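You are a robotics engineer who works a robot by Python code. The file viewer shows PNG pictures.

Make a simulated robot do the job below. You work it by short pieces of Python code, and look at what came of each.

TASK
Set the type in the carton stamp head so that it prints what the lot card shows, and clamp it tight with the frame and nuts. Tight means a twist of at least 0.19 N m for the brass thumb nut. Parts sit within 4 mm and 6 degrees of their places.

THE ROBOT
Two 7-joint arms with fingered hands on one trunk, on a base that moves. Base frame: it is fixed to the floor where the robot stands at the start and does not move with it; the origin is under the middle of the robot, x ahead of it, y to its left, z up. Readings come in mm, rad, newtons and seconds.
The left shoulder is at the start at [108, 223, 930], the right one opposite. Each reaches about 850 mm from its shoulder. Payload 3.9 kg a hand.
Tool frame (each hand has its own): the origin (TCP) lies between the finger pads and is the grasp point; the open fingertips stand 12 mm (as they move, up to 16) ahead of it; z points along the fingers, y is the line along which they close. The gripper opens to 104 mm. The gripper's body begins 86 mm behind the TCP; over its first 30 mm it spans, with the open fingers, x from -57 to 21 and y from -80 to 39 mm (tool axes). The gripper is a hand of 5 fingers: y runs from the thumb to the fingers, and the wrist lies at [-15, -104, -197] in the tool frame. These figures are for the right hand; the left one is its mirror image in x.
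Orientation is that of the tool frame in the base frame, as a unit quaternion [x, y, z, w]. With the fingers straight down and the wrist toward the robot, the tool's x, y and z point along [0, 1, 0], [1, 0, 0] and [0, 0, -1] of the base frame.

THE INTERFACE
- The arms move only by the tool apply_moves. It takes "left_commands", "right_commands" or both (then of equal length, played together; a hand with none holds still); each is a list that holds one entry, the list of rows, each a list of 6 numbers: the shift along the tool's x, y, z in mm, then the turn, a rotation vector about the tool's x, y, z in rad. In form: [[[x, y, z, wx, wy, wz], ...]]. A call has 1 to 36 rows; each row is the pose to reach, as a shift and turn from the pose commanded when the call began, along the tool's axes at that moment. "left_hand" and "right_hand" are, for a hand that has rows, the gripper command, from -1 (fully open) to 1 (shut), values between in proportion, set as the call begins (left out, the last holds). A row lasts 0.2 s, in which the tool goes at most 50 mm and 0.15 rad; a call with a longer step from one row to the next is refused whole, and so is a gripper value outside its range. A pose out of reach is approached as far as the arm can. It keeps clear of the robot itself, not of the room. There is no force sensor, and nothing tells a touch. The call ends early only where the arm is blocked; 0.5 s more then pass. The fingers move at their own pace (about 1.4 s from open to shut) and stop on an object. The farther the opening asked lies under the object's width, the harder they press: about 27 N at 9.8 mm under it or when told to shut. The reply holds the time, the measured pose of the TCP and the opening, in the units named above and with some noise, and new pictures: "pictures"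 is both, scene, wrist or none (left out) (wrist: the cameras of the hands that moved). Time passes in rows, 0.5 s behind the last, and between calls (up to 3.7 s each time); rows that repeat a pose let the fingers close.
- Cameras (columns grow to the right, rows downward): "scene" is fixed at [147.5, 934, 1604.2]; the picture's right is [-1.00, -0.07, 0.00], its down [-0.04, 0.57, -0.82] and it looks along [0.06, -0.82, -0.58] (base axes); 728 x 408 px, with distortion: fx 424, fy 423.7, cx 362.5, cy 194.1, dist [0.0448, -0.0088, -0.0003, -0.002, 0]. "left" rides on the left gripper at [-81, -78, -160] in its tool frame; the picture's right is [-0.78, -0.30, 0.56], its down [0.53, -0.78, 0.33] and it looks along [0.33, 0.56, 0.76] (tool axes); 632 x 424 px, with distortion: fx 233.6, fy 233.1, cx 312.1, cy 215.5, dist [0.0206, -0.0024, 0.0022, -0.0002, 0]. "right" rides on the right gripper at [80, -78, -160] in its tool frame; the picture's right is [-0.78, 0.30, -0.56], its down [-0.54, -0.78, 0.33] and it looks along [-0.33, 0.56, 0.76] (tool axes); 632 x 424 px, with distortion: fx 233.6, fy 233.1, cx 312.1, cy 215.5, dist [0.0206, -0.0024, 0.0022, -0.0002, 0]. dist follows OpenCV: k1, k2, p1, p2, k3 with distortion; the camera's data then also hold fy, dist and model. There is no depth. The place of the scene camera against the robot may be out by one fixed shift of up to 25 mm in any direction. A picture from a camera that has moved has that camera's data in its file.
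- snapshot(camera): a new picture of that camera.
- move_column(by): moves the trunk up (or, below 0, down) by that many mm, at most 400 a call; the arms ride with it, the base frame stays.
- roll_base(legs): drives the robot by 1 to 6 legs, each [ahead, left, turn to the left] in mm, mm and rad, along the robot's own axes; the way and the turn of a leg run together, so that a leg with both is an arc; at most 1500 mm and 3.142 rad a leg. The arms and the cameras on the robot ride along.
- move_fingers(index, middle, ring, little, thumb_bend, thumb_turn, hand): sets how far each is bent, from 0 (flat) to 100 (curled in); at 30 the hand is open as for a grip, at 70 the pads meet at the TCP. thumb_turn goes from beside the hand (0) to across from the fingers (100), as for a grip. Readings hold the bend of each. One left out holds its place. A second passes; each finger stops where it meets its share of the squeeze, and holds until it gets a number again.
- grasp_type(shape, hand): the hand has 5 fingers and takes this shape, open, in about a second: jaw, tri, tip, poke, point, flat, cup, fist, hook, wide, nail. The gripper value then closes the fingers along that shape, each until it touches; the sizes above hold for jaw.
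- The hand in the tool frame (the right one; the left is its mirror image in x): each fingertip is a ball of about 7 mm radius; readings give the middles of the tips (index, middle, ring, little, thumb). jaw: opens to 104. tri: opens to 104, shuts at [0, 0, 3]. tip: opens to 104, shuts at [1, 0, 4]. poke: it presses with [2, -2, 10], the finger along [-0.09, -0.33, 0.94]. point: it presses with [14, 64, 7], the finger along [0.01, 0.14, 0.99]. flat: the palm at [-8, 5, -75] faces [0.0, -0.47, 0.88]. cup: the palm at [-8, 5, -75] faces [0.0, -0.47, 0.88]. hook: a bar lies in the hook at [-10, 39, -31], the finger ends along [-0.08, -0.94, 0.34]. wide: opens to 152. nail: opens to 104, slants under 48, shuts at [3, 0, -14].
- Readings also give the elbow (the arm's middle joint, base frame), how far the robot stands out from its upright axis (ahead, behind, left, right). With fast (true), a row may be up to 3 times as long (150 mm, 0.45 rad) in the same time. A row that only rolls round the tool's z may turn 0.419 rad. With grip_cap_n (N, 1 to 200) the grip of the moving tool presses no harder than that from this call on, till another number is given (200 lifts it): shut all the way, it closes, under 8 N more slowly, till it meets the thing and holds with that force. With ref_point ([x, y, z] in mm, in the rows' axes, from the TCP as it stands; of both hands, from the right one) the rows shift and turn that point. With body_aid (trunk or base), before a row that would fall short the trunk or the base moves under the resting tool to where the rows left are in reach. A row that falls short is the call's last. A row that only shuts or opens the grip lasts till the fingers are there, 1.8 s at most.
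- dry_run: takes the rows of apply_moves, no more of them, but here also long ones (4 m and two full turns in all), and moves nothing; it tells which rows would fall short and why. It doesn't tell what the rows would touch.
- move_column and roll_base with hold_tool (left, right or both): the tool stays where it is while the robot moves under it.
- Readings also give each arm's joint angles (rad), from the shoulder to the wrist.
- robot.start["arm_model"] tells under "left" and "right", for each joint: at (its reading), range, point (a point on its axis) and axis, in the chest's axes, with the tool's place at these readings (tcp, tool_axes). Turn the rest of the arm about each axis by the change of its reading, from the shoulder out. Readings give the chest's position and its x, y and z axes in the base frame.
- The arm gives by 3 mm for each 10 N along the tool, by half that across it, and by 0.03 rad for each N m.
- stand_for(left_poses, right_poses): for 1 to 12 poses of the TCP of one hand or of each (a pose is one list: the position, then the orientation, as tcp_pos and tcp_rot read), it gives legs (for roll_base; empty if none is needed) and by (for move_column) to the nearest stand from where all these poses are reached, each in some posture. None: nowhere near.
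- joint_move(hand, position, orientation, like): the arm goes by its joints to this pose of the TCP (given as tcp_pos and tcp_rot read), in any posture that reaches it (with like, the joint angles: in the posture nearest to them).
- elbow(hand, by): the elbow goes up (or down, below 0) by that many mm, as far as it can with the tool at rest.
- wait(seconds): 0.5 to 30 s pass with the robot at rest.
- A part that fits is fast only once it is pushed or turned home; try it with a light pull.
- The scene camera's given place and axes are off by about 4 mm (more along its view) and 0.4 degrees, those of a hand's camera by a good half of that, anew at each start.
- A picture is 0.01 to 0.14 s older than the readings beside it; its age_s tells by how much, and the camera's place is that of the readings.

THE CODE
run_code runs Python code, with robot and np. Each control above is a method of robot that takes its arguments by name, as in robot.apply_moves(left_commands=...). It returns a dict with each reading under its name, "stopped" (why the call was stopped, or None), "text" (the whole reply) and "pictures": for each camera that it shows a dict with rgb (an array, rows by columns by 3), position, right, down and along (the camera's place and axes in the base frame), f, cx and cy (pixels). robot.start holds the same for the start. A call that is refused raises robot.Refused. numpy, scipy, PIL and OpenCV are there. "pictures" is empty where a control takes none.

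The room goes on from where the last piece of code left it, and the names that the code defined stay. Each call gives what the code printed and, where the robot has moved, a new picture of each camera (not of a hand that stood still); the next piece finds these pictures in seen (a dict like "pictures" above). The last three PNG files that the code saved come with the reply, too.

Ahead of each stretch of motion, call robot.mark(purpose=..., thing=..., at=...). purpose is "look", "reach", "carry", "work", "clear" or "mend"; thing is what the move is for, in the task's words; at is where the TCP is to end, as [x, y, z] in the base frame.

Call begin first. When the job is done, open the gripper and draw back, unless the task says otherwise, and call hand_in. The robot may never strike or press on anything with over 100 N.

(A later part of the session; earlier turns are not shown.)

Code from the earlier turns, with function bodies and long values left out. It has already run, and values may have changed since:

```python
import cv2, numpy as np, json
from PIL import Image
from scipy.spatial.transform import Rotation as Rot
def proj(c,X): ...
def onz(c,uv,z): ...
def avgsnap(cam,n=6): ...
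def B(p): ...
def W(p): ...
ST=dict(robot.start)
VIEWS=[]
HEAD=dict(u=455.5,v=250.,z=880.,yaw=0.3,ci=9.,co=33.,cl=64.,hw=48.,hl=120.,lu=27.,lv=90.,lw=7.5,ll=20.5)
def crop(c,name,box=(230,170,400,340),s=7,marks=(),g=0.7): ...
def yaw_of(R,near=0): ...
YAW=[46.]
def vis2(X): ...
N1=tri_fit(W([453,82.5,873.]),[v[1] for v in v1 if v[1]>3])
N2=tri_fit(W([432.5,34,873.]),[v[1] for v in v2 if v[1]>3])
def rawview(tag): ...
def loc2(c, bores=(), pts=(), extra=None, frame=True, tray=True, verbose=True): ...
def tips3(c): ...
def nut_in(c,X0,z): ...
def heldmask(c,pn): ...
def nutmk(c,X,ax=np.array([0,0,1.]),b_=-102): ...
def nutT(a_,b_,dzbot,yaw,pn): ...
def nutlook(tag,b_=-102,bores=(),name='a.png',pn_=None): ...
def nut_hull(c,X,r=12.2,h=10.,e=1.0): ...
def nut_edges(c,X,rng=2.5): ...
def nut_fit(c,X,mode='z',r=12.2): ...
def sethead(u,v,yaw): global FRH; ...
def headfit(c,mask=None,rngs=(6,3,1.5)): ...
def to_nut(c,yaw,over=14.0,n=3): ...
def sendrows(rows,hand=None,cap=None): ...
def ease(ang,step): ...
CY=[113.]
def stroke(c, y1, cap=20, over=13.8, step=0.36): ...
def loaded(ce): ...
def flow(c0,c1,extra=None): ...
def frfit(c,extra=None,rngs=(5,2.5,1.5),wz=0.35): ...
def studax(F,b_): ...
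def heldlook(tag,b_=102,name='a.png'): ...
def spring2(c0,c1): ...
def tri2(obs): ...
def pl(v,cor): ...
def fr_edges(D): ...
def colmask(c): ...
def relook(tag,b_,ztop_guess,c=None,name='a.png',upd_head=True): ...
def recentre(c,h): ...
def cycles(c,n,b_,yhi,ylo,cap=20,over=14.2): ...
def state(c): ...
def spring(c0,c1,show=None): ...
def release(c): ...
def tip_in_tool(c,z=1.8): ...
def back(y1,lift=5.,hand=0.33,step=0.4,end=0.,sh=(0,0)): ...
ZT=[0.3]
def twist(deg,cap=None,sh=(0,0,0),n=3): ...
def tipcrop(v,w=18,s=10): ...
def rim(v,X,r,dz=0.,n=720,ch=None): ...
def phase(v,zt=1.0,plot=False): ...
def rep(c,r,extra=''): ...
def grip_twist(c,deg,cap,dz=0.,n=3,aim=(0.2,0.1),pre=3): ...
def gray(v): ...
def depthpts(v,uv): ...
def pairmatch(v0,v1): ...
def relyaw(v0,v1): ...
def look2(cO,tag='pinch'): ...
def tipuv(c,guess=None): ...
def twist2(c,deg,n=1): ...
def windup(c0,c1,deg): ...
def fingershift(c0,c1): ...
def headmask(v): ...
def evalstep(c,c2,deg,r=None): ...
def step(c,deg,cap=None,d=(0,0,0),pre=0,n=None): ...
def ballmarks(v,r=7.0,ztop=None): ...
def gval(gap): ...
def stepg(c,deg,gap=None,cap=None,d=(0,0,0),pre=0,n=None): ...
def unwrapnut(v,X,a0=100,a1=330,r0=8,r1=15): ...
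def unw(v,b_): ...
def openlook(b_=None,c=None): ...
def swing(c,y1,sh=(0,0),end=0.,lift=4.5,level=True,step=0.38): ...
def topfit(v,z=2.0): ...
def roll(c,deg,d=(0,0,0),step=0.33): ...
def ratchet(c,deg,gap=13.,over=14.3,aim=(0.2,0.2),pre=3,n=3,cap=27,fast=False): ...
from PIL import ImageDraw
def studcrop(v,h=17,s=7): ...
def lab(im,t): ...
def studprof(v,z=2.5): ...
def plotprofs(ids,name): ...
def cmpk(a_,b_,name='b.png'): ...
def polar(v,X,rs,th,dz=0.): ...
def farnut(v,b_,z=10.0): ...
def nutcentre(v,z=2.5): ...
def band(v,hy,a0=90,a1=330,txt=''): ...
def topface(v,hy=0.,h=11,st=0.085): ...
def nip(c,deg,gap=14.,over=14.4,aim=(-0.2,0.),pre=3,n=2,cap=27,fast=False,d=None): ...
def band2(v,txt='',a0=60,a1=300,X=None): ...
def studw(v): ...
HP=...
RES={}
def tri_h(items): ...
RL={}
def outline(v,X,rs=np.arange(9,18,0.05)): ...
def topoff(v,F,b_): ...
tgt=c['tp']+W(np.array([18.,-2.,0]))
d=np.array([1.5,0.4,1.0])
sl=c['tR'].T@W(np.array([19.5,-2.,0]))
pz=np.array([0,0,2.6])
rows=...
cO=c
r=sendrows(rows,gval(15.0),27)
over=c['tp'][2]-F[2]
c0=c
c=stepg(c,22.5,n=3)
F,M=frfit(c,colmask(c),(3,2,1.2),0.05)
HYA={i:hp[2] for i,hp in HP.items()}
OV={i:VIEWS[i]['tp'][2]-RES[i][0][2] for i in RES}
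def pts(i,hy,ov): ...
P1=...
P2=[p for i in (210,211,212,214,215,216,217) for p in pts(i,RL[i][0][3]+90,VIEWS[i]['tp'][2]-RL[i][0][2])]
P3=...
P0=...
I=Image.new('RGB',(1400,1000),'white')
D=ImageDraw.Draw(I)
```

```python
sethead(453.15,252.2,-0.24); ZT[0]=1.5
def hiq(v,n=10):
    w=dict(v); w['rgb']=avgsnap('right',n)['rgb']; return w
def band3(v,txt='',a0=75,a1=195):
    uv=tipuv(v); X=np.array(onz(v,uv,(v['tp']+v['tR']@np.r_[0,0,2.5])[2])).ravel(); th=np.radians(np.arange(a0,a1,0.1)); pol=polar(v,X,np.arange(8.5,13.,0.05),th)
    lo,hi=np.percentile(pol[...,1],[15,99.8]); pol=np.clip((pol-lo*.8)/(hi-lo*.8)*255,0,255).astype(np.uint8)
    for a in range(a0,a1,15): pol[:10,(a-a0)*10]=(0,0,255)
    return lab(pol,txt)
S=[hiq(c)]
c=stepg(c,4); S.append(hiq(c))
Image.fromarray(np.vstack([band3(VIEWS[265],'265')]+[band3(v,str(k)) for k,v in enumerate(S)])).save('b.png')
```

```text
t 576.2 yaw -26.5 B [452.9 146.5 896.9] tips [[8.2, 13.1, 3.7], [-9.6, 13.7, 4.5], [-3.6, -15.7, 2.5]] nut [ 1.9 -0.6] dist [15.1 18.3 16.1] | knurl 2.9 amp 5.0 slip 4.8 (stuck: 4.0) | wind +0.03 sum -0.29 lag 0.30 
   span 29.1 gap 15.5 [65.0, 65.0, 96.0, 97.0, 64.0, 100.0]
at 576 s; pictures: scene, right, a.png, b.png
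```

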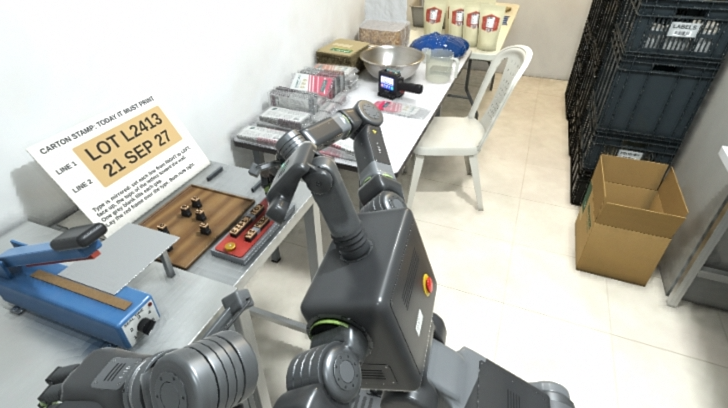

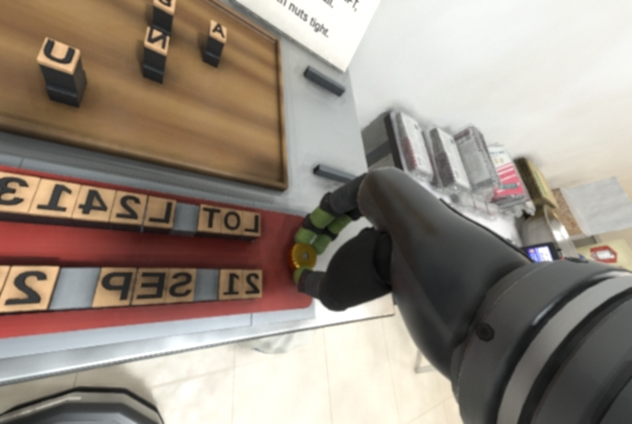

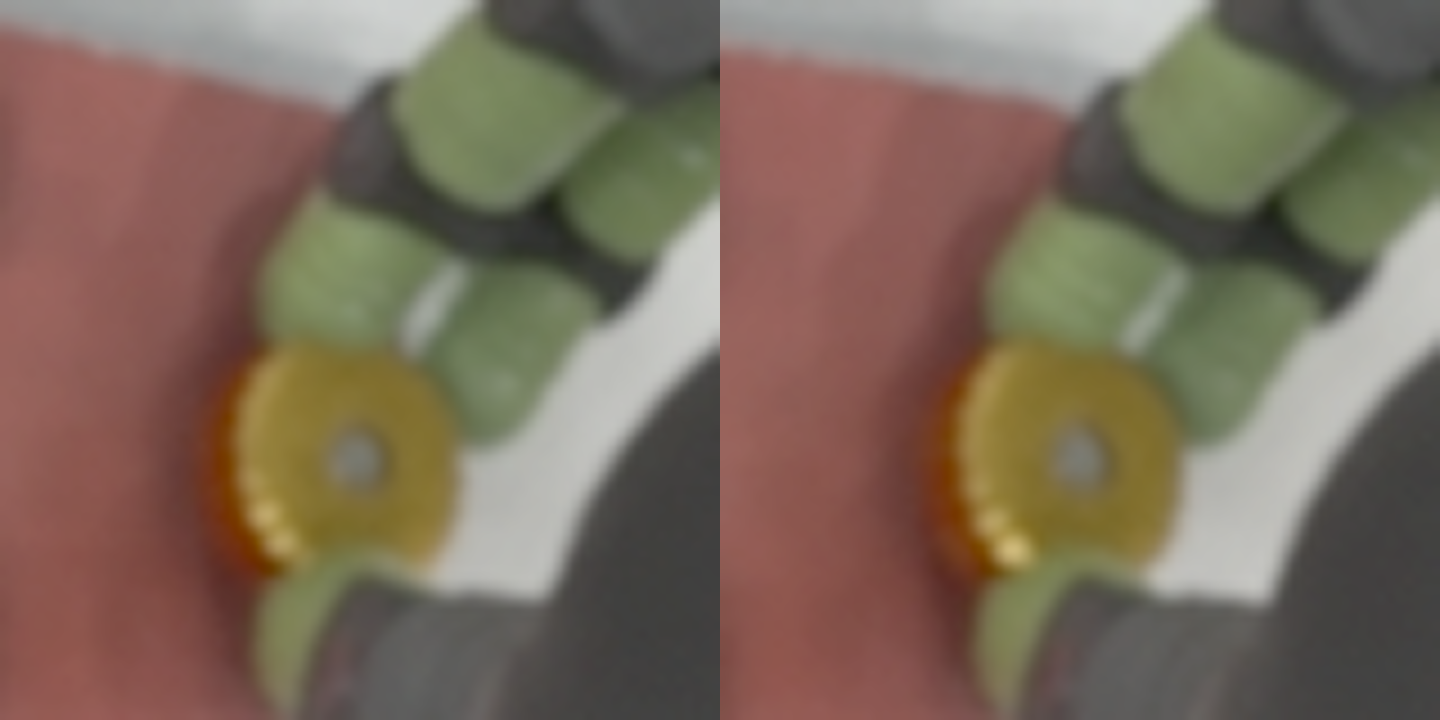

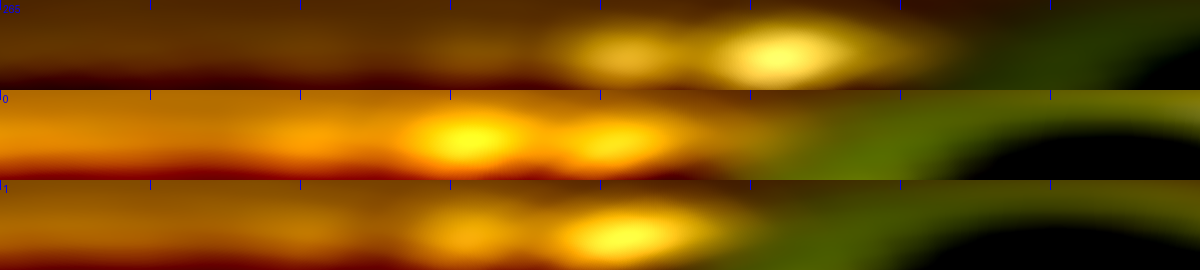

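```python
c0=c; c0h=S[-1]; c=release(c0); ch=hiq(c); spring(c0h,ch)
print(B(c0['tcp']).round(1),B(c['tcp']).round(1),tip_in_tool(c0h,1.5),tip_in_tool(ch,1.5),studw(ch))
Image.fromarray(np.vstack([band3(c0h,'closed'),band3(ch,'open')])).save('b.png')
Image.fromarray(np.hstack([crop(v,None,box=(265,205,345,305),s=8,g=.6) for v in (c0h,ch)])).save('a.png')
Image.fromarray(np.hstack([lab(studcrop(v,17,10),t) for v,t in ((ch,'nut1 now'),(VIEWS[207],'nut2 207'),(VIEWS[200],'nut2 200'),(VIEWS[217],'nut2 217'))])).save('s.png')
```

```text
t 577.7 lag 0.15 [[9.1, 26.1, 3.9], [-8.8, 26.2, 4.0], [1.1, -24.2, 3.4]]
n 172 near 55 turn deg (u,v,z) [ 0.234  0.01  -0.177] TCP shift [0.37 1.27 0.18] sd [0.01 0.01 0.01 0.07 0.05 0.07] mad 0.10 -> twist 0.10 N m
n 170 near 54 turn deg (u,v,z) [ 0.233  0.003 -0.18 ] TCP shift [0.41 1.29 0.1 ] sd [0.01 0.01 0.01 0.06 0.05 0.07] mad 0.14 -> twist 0.10 N m
[452.9 146.5 896.9] [451.7 148.8 895.6] (array([304.5 , 255.49]), array([ 1.86, -0.57,  1.47])) (array([305.54, 256.51]), array([ 0.65, -0.87,  1.49])) (np.float64(3.51), 81)
at 578 s; pictures: scene, right, b.png, a.png, s.png
```

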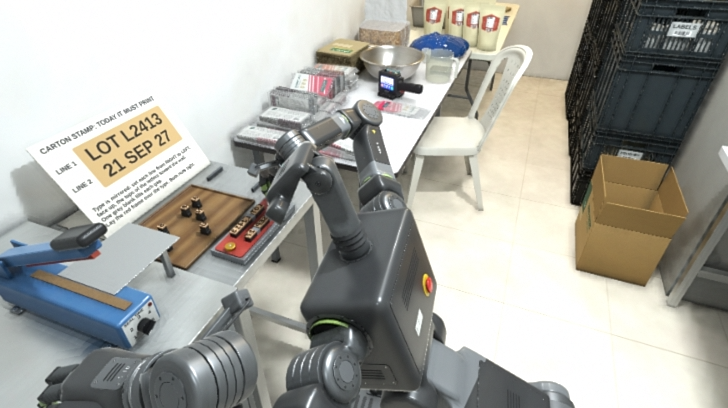

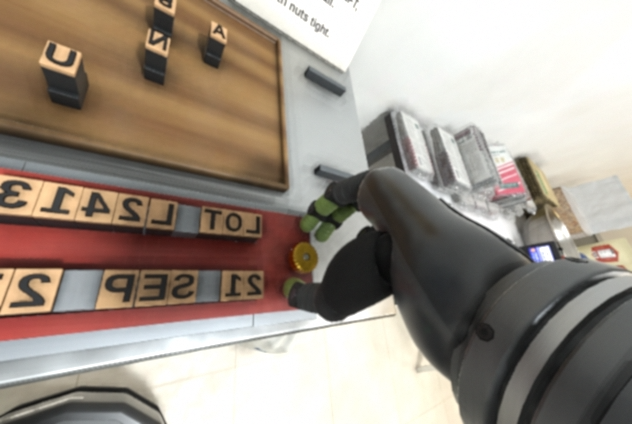

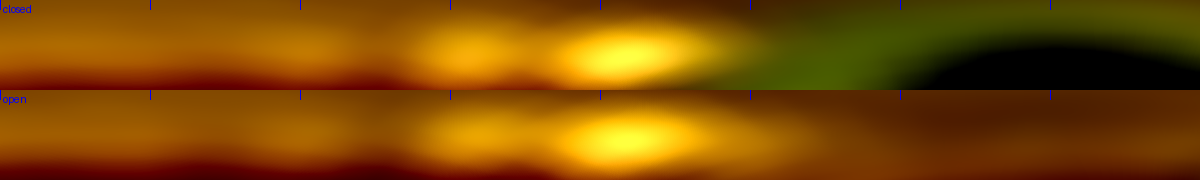

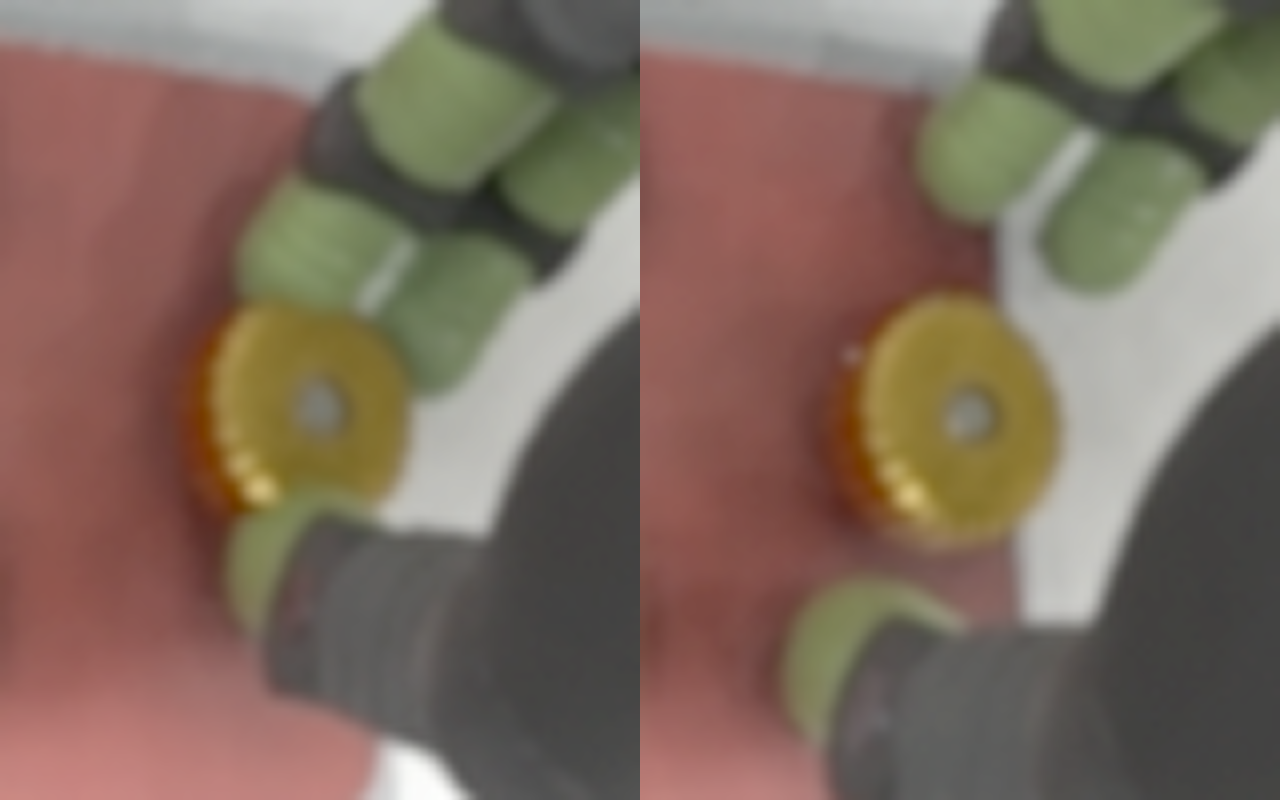

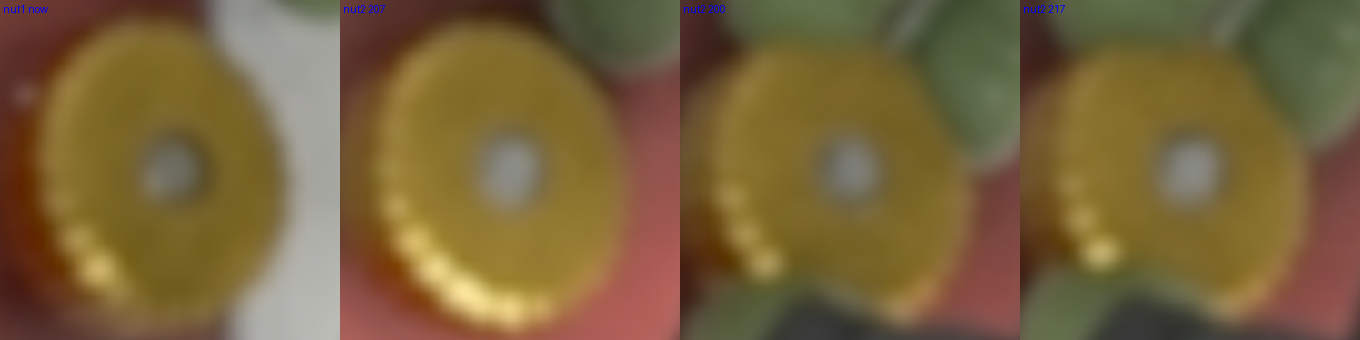

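```python
c=swing(c,30,sh=(0.7,-0.6),end=2.2,lift=5.5,level=True); c=dict(c); cO=hiq(c); print(studw(cO))
Image.fromarray(band2(cO,'open 30')).save('b.png')
```

```text
swing t 579.4 6 rows None lev [ 0.002  0.014 -0.   ]
frame [454.38 251.82 881.21 -89.69] 35 sd [0.22 0.52 0.47 0.05] rms 0.08
over frame 14.85 stud axis in tool [-0.45  3.64] stud tip [-1.75  2.32] knurl 0.1 14.8 4.1 tool z [-0.001  0.005 -1.   ] [[9.1, 23.7, 3.6], [-9.2, 25.7, 3.8], [0.7, -26.5, 2.9]]
(np.float64(4.03), 80)
at 579 s; pictures: scene, right, a.png, b.png
```

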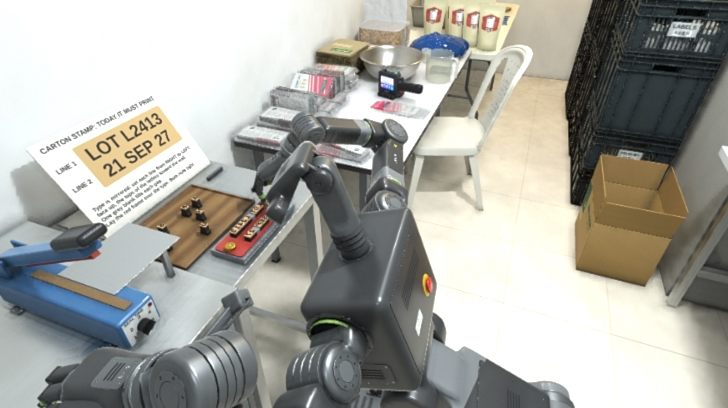

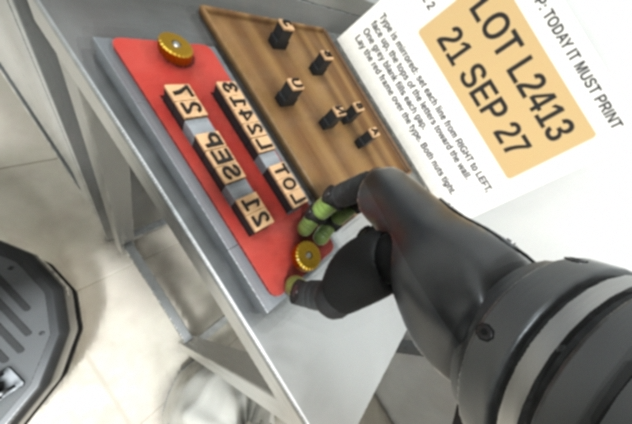

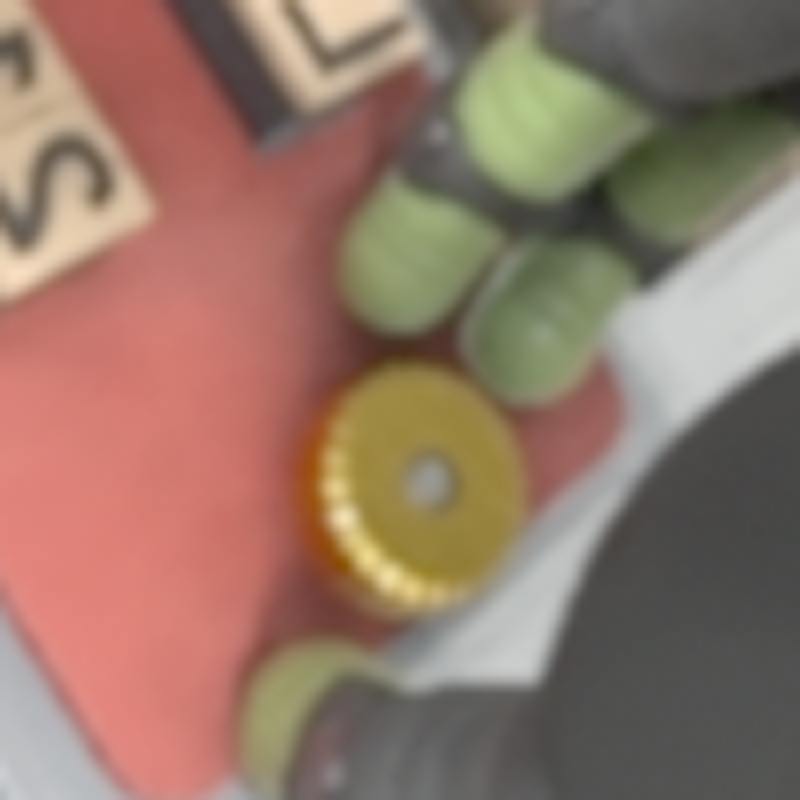

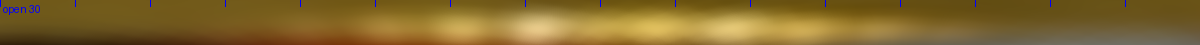

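```python
def firm(c,deg,gap=None,cap=None,d0=(0,0,0),drift=(0,0,0),pre=0,n=None):
    ang=np.radians(deg); n=n or max(1,int(np.ceil(deg/10.5))); d0=np.array(d0,float); dr=Rot.from_rotvec([0,0,ang]).apply(np.array(drift,float))
    rows=[np.r_[d0,0,0,0]]*pre
    for s in np.arange(1,n+1)/n: rows.append(np.r_[d0+dr*s,0,0,ang*s])
    r=sendrows(rows,gval(gap) if gap is not None else None,cap); CY[0]-=deg; YAW[0]=CY[0]; ZT[0]-=d0[2]+drift[2]
    c2=rawview('twist'); T=c2['tips'][[0,1,4]]; n_=tip_in_tool(c2,ZT[0])[1]; c2['n_']=n_
    print('t',r['time_s'],'yaw',CY[0],'B',B(c2['tcp']).round(1),'tips',T.tolist(),'nut',n_[:2].round(1),'dist',np.hypot(*(T[:,:2]-n_[:2]).T).round(1),'gap',r['right_finger_gap'],'lag %.2f'%(yaw_of(c2['R'],CY[0])-CY[0]),studw(c2),r['stopped'] or '')
    TR.append(c2); Image.fromarray(np.vstack([band4(v,'y%.0f'%yaw_of(v['R'],20)) for v in TR[-8:]])).save('b.png')
    Image.fromarray(np.hstack([crop(v,None,box=(265,205,345,305),s=7,g=.6) for v in (c,c2)])).save('a.png'); return c2
def band4(v,txt='',a0=75,a1=255):
    uv=tipuv(v); X=np.array(onz(v,uv,(v['tp']+v['tR']@np.r_[0,0,2.5])[2])).ravel(); th=np.radians(np.arange(a0,a1,1/7)); pol=polar(v,X,np.arange(9,12.6,0.06),th)
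    g=pol[...,1]; lo,hi=np.percentile(g,40),g.max(); out=np.clip((pol-lo*.75)/(hi-lo*.75),0,1)**.7*255; out=out.astype(np.uint8)
    for a in range(a0,a1,15): out[:10,(a-a0)*7]=(0,0,255)
    return lab(out,txt)
TR=[ch,cO]
c=firm(c,30,gap=12,cap=27,d0=(-1.55,2.1,0.5),drift=(1.4,-1.2,0),pre=3)
```

```text
t 581.1 yaw 0 B [454.3 148.9 896.3] tips [[9.6, 12.5, 3.8], [-8.2, 15.5, 3.9], [-2.2, -16.5, 1.7]] nut [-1.7  0.9] dist [16.2 16.  17.4] gap 16.0 lag 0.02 (np.float64(4.12), 71)
at 581 s; pictures: scene, right, b.png, a.png
```

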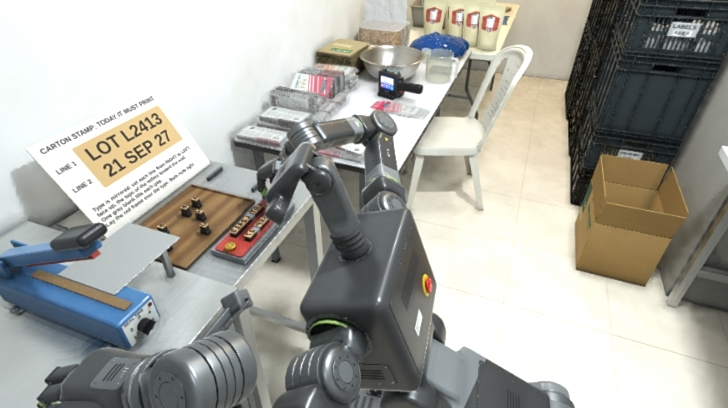

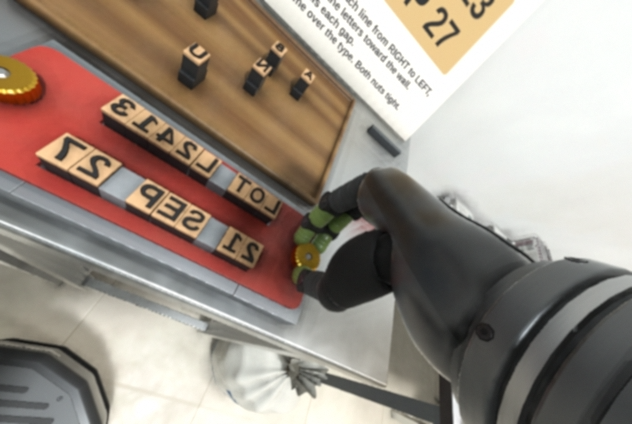

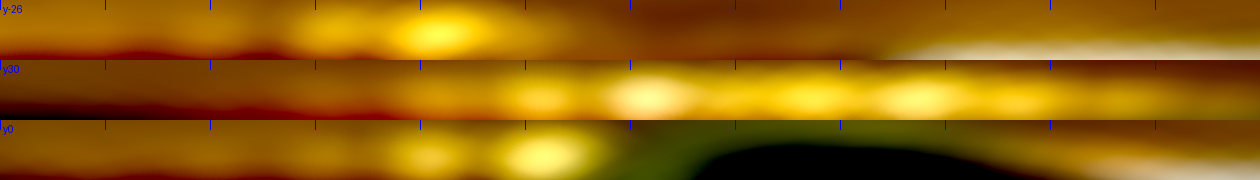

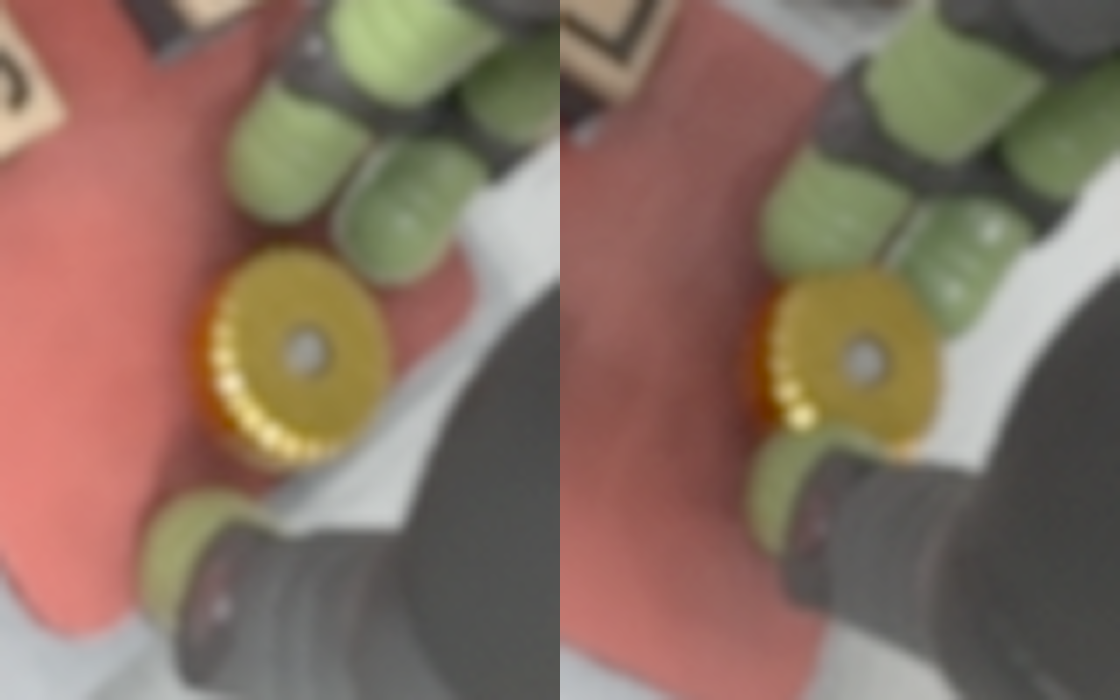

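```python
c=firm(c,5)
```

```text
t 581.9 yaw -5 B [454.1 148.7 896.6] tips [[9.4, 12.0, 4.1], [-9.0, 14.8, 4.4], [-0.7, -14.4, 3.1]] nut [-1.5  1.2] dist [15.4 15.6 15.6] gap 13.5 lag -0.00 (np.float64(3.75), 64)
at 582 s; pictures: scene, right, b.png, a.png
```

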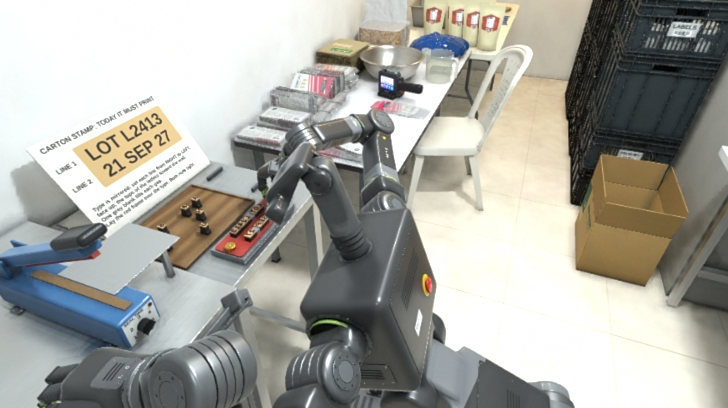

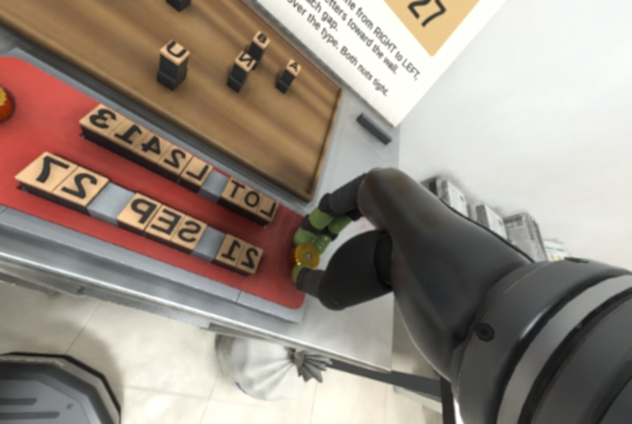

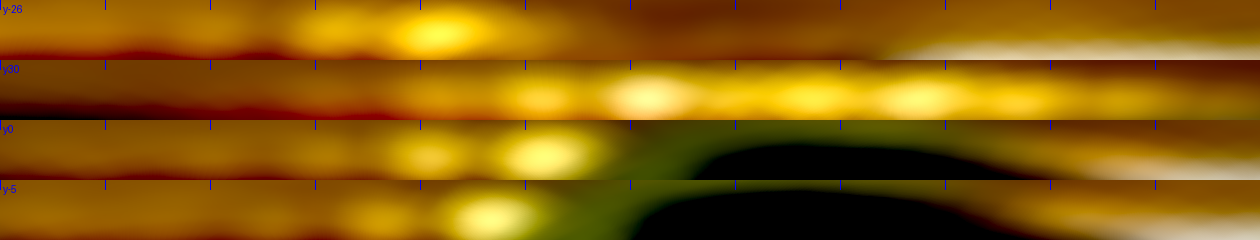

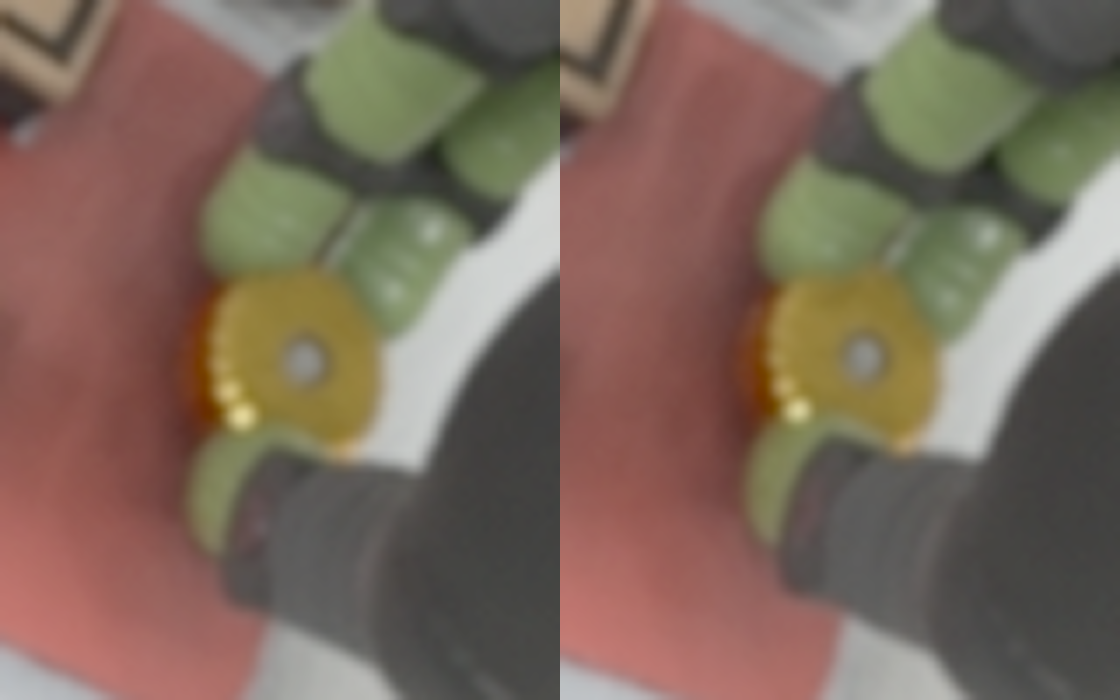

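```python
c=firm(c,22,drift=(-0.5,0.4,0))
```

```text
t 583.1 yaw -27 B [454.4 149.3 895.5] tips [[9.4, 12.0, 4.1], [-8.9, 12.5, 4.3], [-3.1, -13.3, 1.8]] nut [0.1 1.4] dist [14.1 14.2 15.1] gap 12.8 lag -0.23 (np.float64(4.17), 25)
at 583 s; pictures: scene, right, b.png, a.png
```

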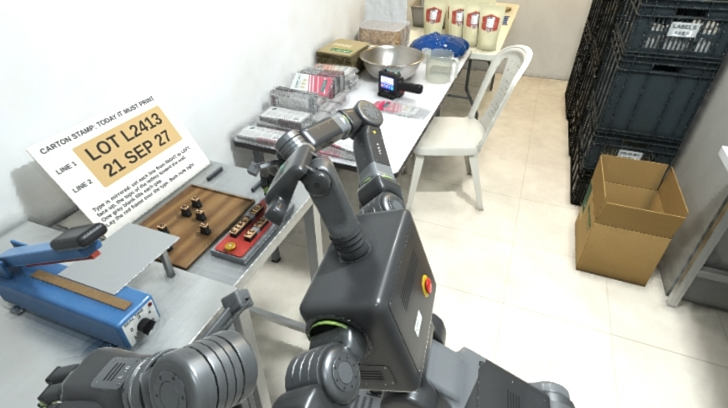

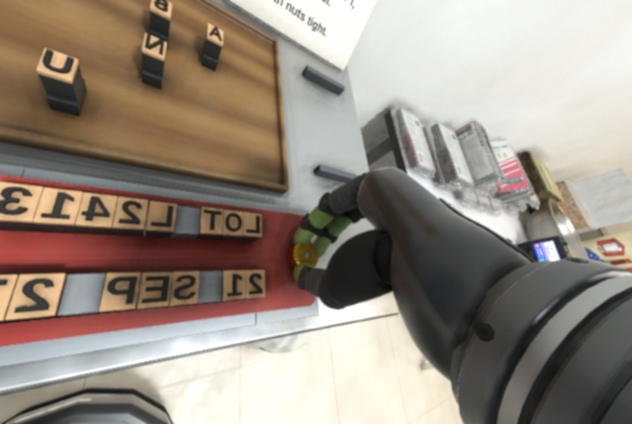

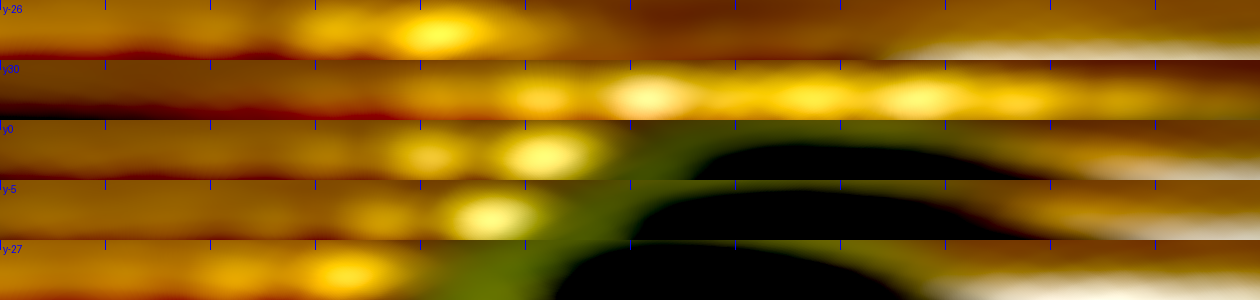

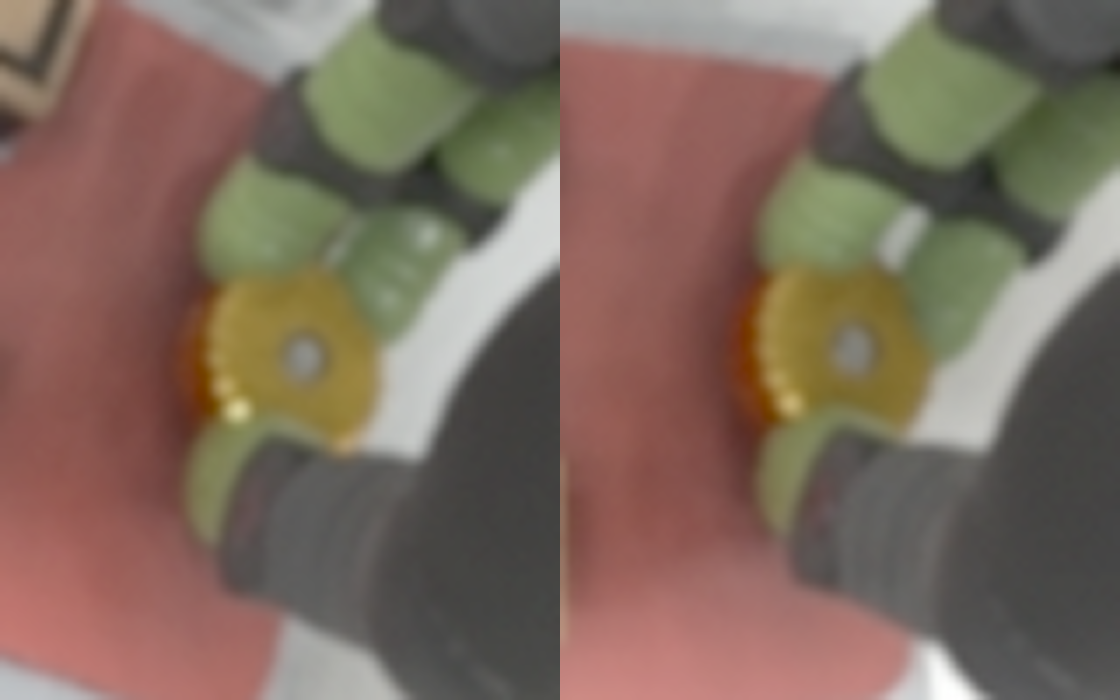

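```python
print('N1',N1,'N2',N2,[ (k,globals()[k]) for k in ('ZB','BENCH','ZBENCH','ZT0','TRAYZ') if k in globals()])
keep=dict(HEAD)
def rect(v,F,b_,half=(26,44),st=0.12):
    X=studax(F,b_); cam=v['position']-X; e=-np.r_[cam[:2],0]/np.hypot(*cam[:2]); f_=np.cross(e,[0,0,1.]); ga=np.arange(-half[0],half[0],st); gb=np.arange(half[1],-22,-st)
    P=X+gb[:,None,None]*e+ga[None,:,None]*f_; q=proj(v,P.reshape(-1,3)).astype(np.float32).reshape(len(gb),len(ga),2)
    im=cv2.remap(v['rgb'].astype(np.float32),q[...,0],q[...,1],cv2.INTER_CUBIC); return im,ga,gb,cam,X,e,f_
tiles=[]
for i in (239,245,251,254,257,261,262):
    v=VIEWS[i]; F=RES[i][0]; im,ga,gb,cam,X,e,f_=rect(v,F,102); k=np.hypot(*cam[:2])/cam[2]
    I=Image.fromarray((np.clip(im/255,0,1)**.8*255).astype(np.uint8)); D=ImageDraw.Draw(I); px=lambda a,b:((a-ga[0])/0.12,(gb[0]-b)/0.12)
    for h,r_ in ((0,12.2),(10,12.2)):
        sc=cam[2]/(cam[2]-h); D.line([px(sc*r_*np.cos(t),sc*r_*np.sin(t)+(sc-1)*np.hypot(*cam[:2])) for t in np.linspace(0,2*np.pi,60)],fill=(0,0,255))
    hy=np.radians(F[3]+90); eb=W(np.array([-np.sin(hy),np.cos(hy),0])); ea=W(np.array([np.cos(hy),np.sin(hy),0])); D.line([px((14*eb+s*ea)@f_,(14*eb+s*ea)@e) for s in (-30,30)],fill=(0,255,0))
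    D.text((3,3),'%d k=%.2f'%(i,k),fill=(0,0,0)); tiles.append(np.array(I))
Image.fromarray(np.vstack([np.hstack(tiles[:3]),np.hstack(tiles[3:6])])).save('a.png')
for i in (186,197,203,207):
    v=VIEWS[i]; F=RL[i][0] if i in RL else RL[205][0]; print(i,proj(v,studax(F,-102)).ravel())
```

```text
N1 [455.489 -63.31  870.185] N2 [ 420.334 -104.665  870.268] [('ZB', 860.2)]
186 [380.449 162.073]
197 [381.065 162.822]
203 [382.042 162.497]
207 [433.636 280.152]
at 583 s; pictures: a.png
```

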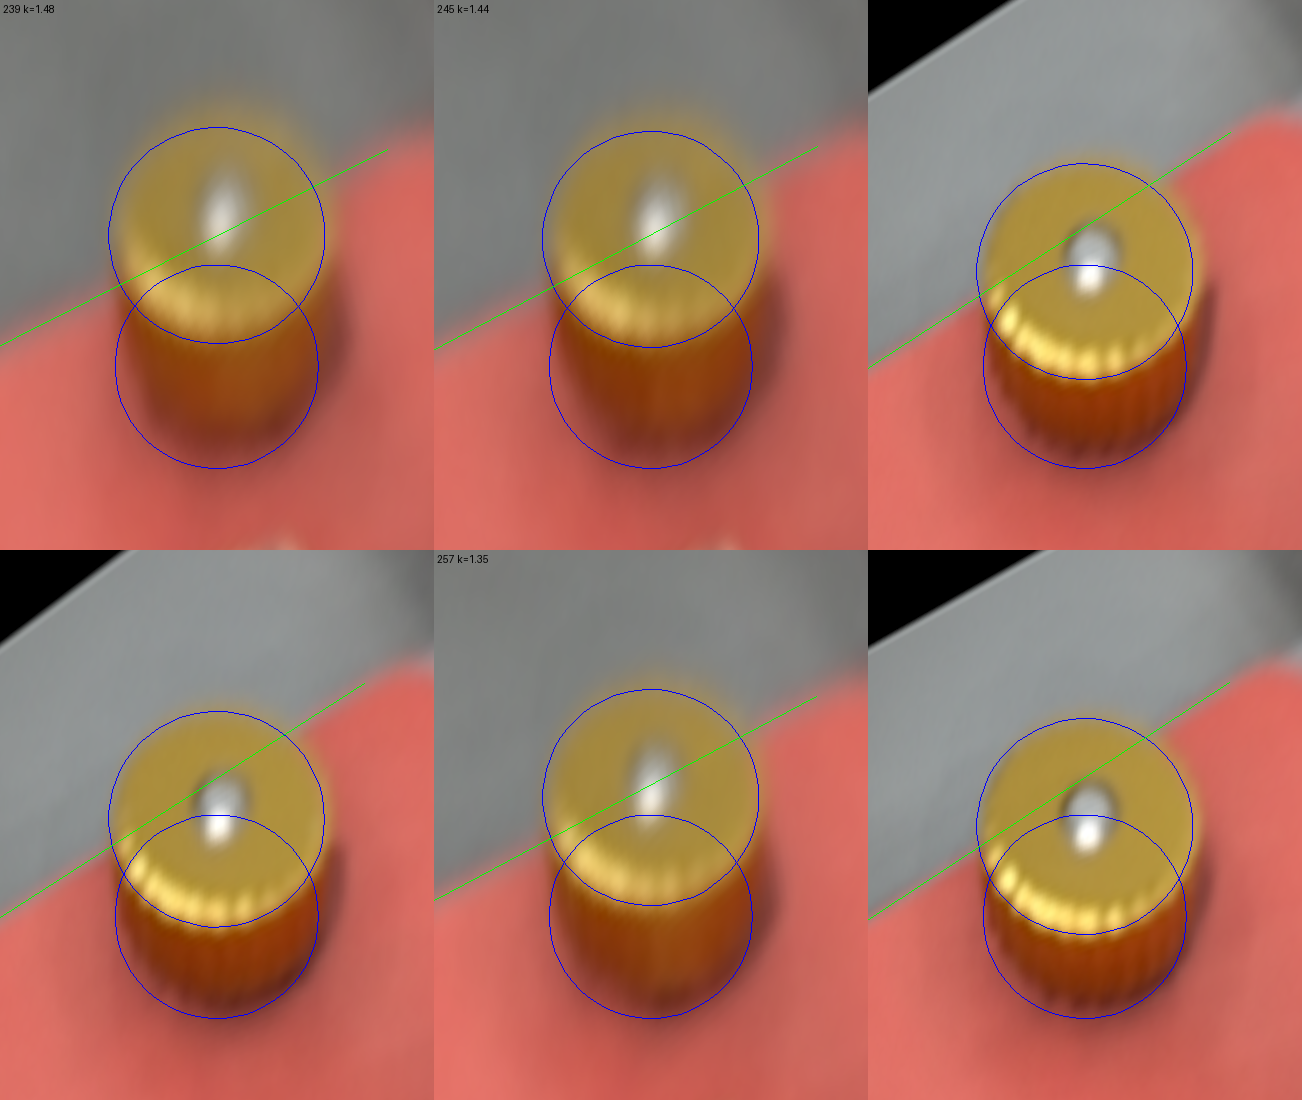

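```python
import inspect
s=robot.snapshot(camera='scene')
from PIL import Image
Image.fromarray(s['pictures']['scene']['rgb']).resize((1456,816),Image.LANCZOS).save('scene.png')
s=robot.snapshot(camera='right')
Image.fromarray(s['pictures']['right']['rgb']).resize((1264,848),Image.LANCZOS).save('right.png')
print(s['text'])
```

```text
taken
at 583 s; pictures: scene.png, right.png
```

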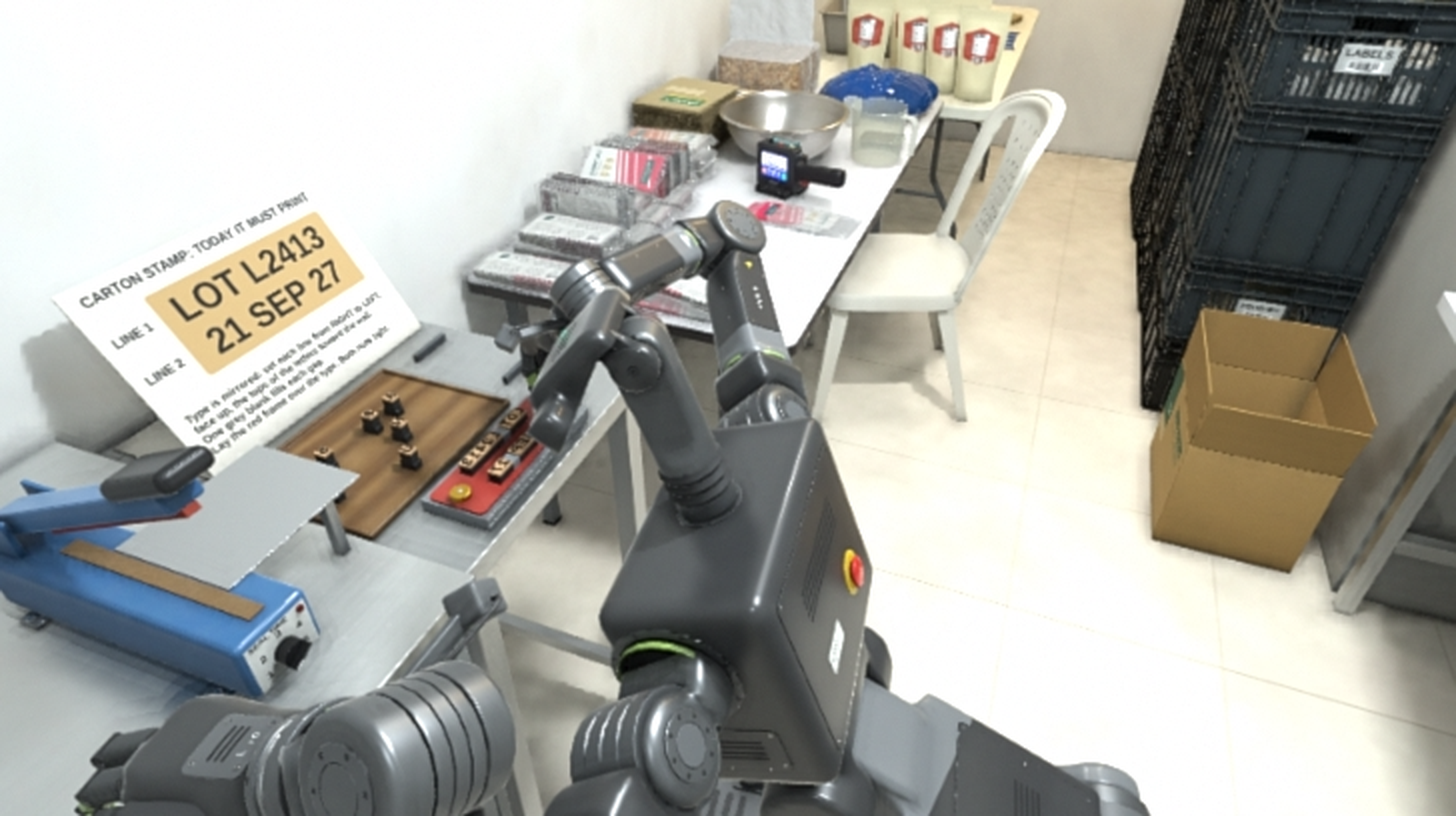

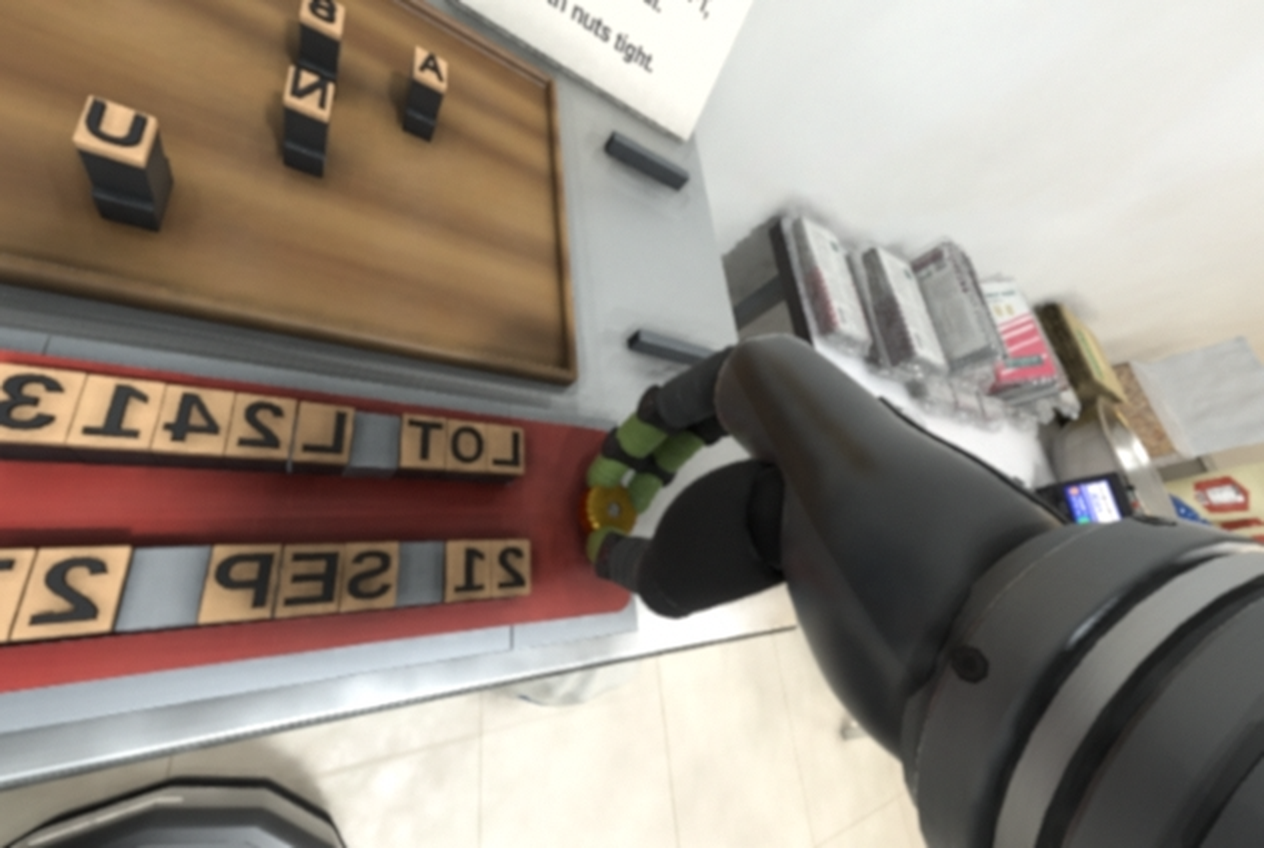

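```python
print(c['tips'], c['n_'], B(c['tcp']), CY, ZT)
print([ (i,v.get('tag')) for i,v in list(enumerate(VIEWS))[-40:]])
print(list(c.keys()))
crop(c,'a.png',box=(255,195,355,305),s=9,g=.6)
```

```text
[[  9.4  12.    4.1]
 [ -8.9  12.5   4.3]
 [-24.9  -4.1 -65.4]
 [-37.   -6.3 -71.2]
 [ -3.1 -13.3   1.8]] [0.07 1.43 2.15] [454.396 149.325 895.5  ] [-27] [np.float64(2.151748751615674)]
[(233, 'pinch'), (234, 'hover nut R'), (235, 'at nut R'), (236, 'twist'), (237, 'twist'), (238, 'twist'), (239, 'twist'), (240, 'released'), (241, 'twist'), (242, 'recentred'), (243, 'twist'), (244, 'twist'), (245, 'twist'), (246, 'released'), (247, 'twist'), (248, 'twist'), (249, 'open'), (250, 'twist'), (251, 'twist'), (252, 'twist'), (253, 'open'), (254, 'twist'), (255, 'twist'), (256, 'open'), (257, 'twist'), (258, 'open'), (259, 'open'), (260, 'open'), (261, 'twist'), (262, 'pull'), (263, 'twist'), (264, 'released'), (265, 'slid R'), (266, 'twist'), (267, 'twist'), (268, 'released'), (269, 'open'), (270, 'twist'), (271, 'twist'), (272, 'twist')]
['position', 'right', 'down', 'along', 'f', 'cx', 'cy', 'fy', 'dist', 'model', 'age_s', 'rgb', 'tcp', 'R', 'tag', 'tips', 'raw', 'tp', 'tR', 'n_']
at 583 s; pictures: a.png
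```

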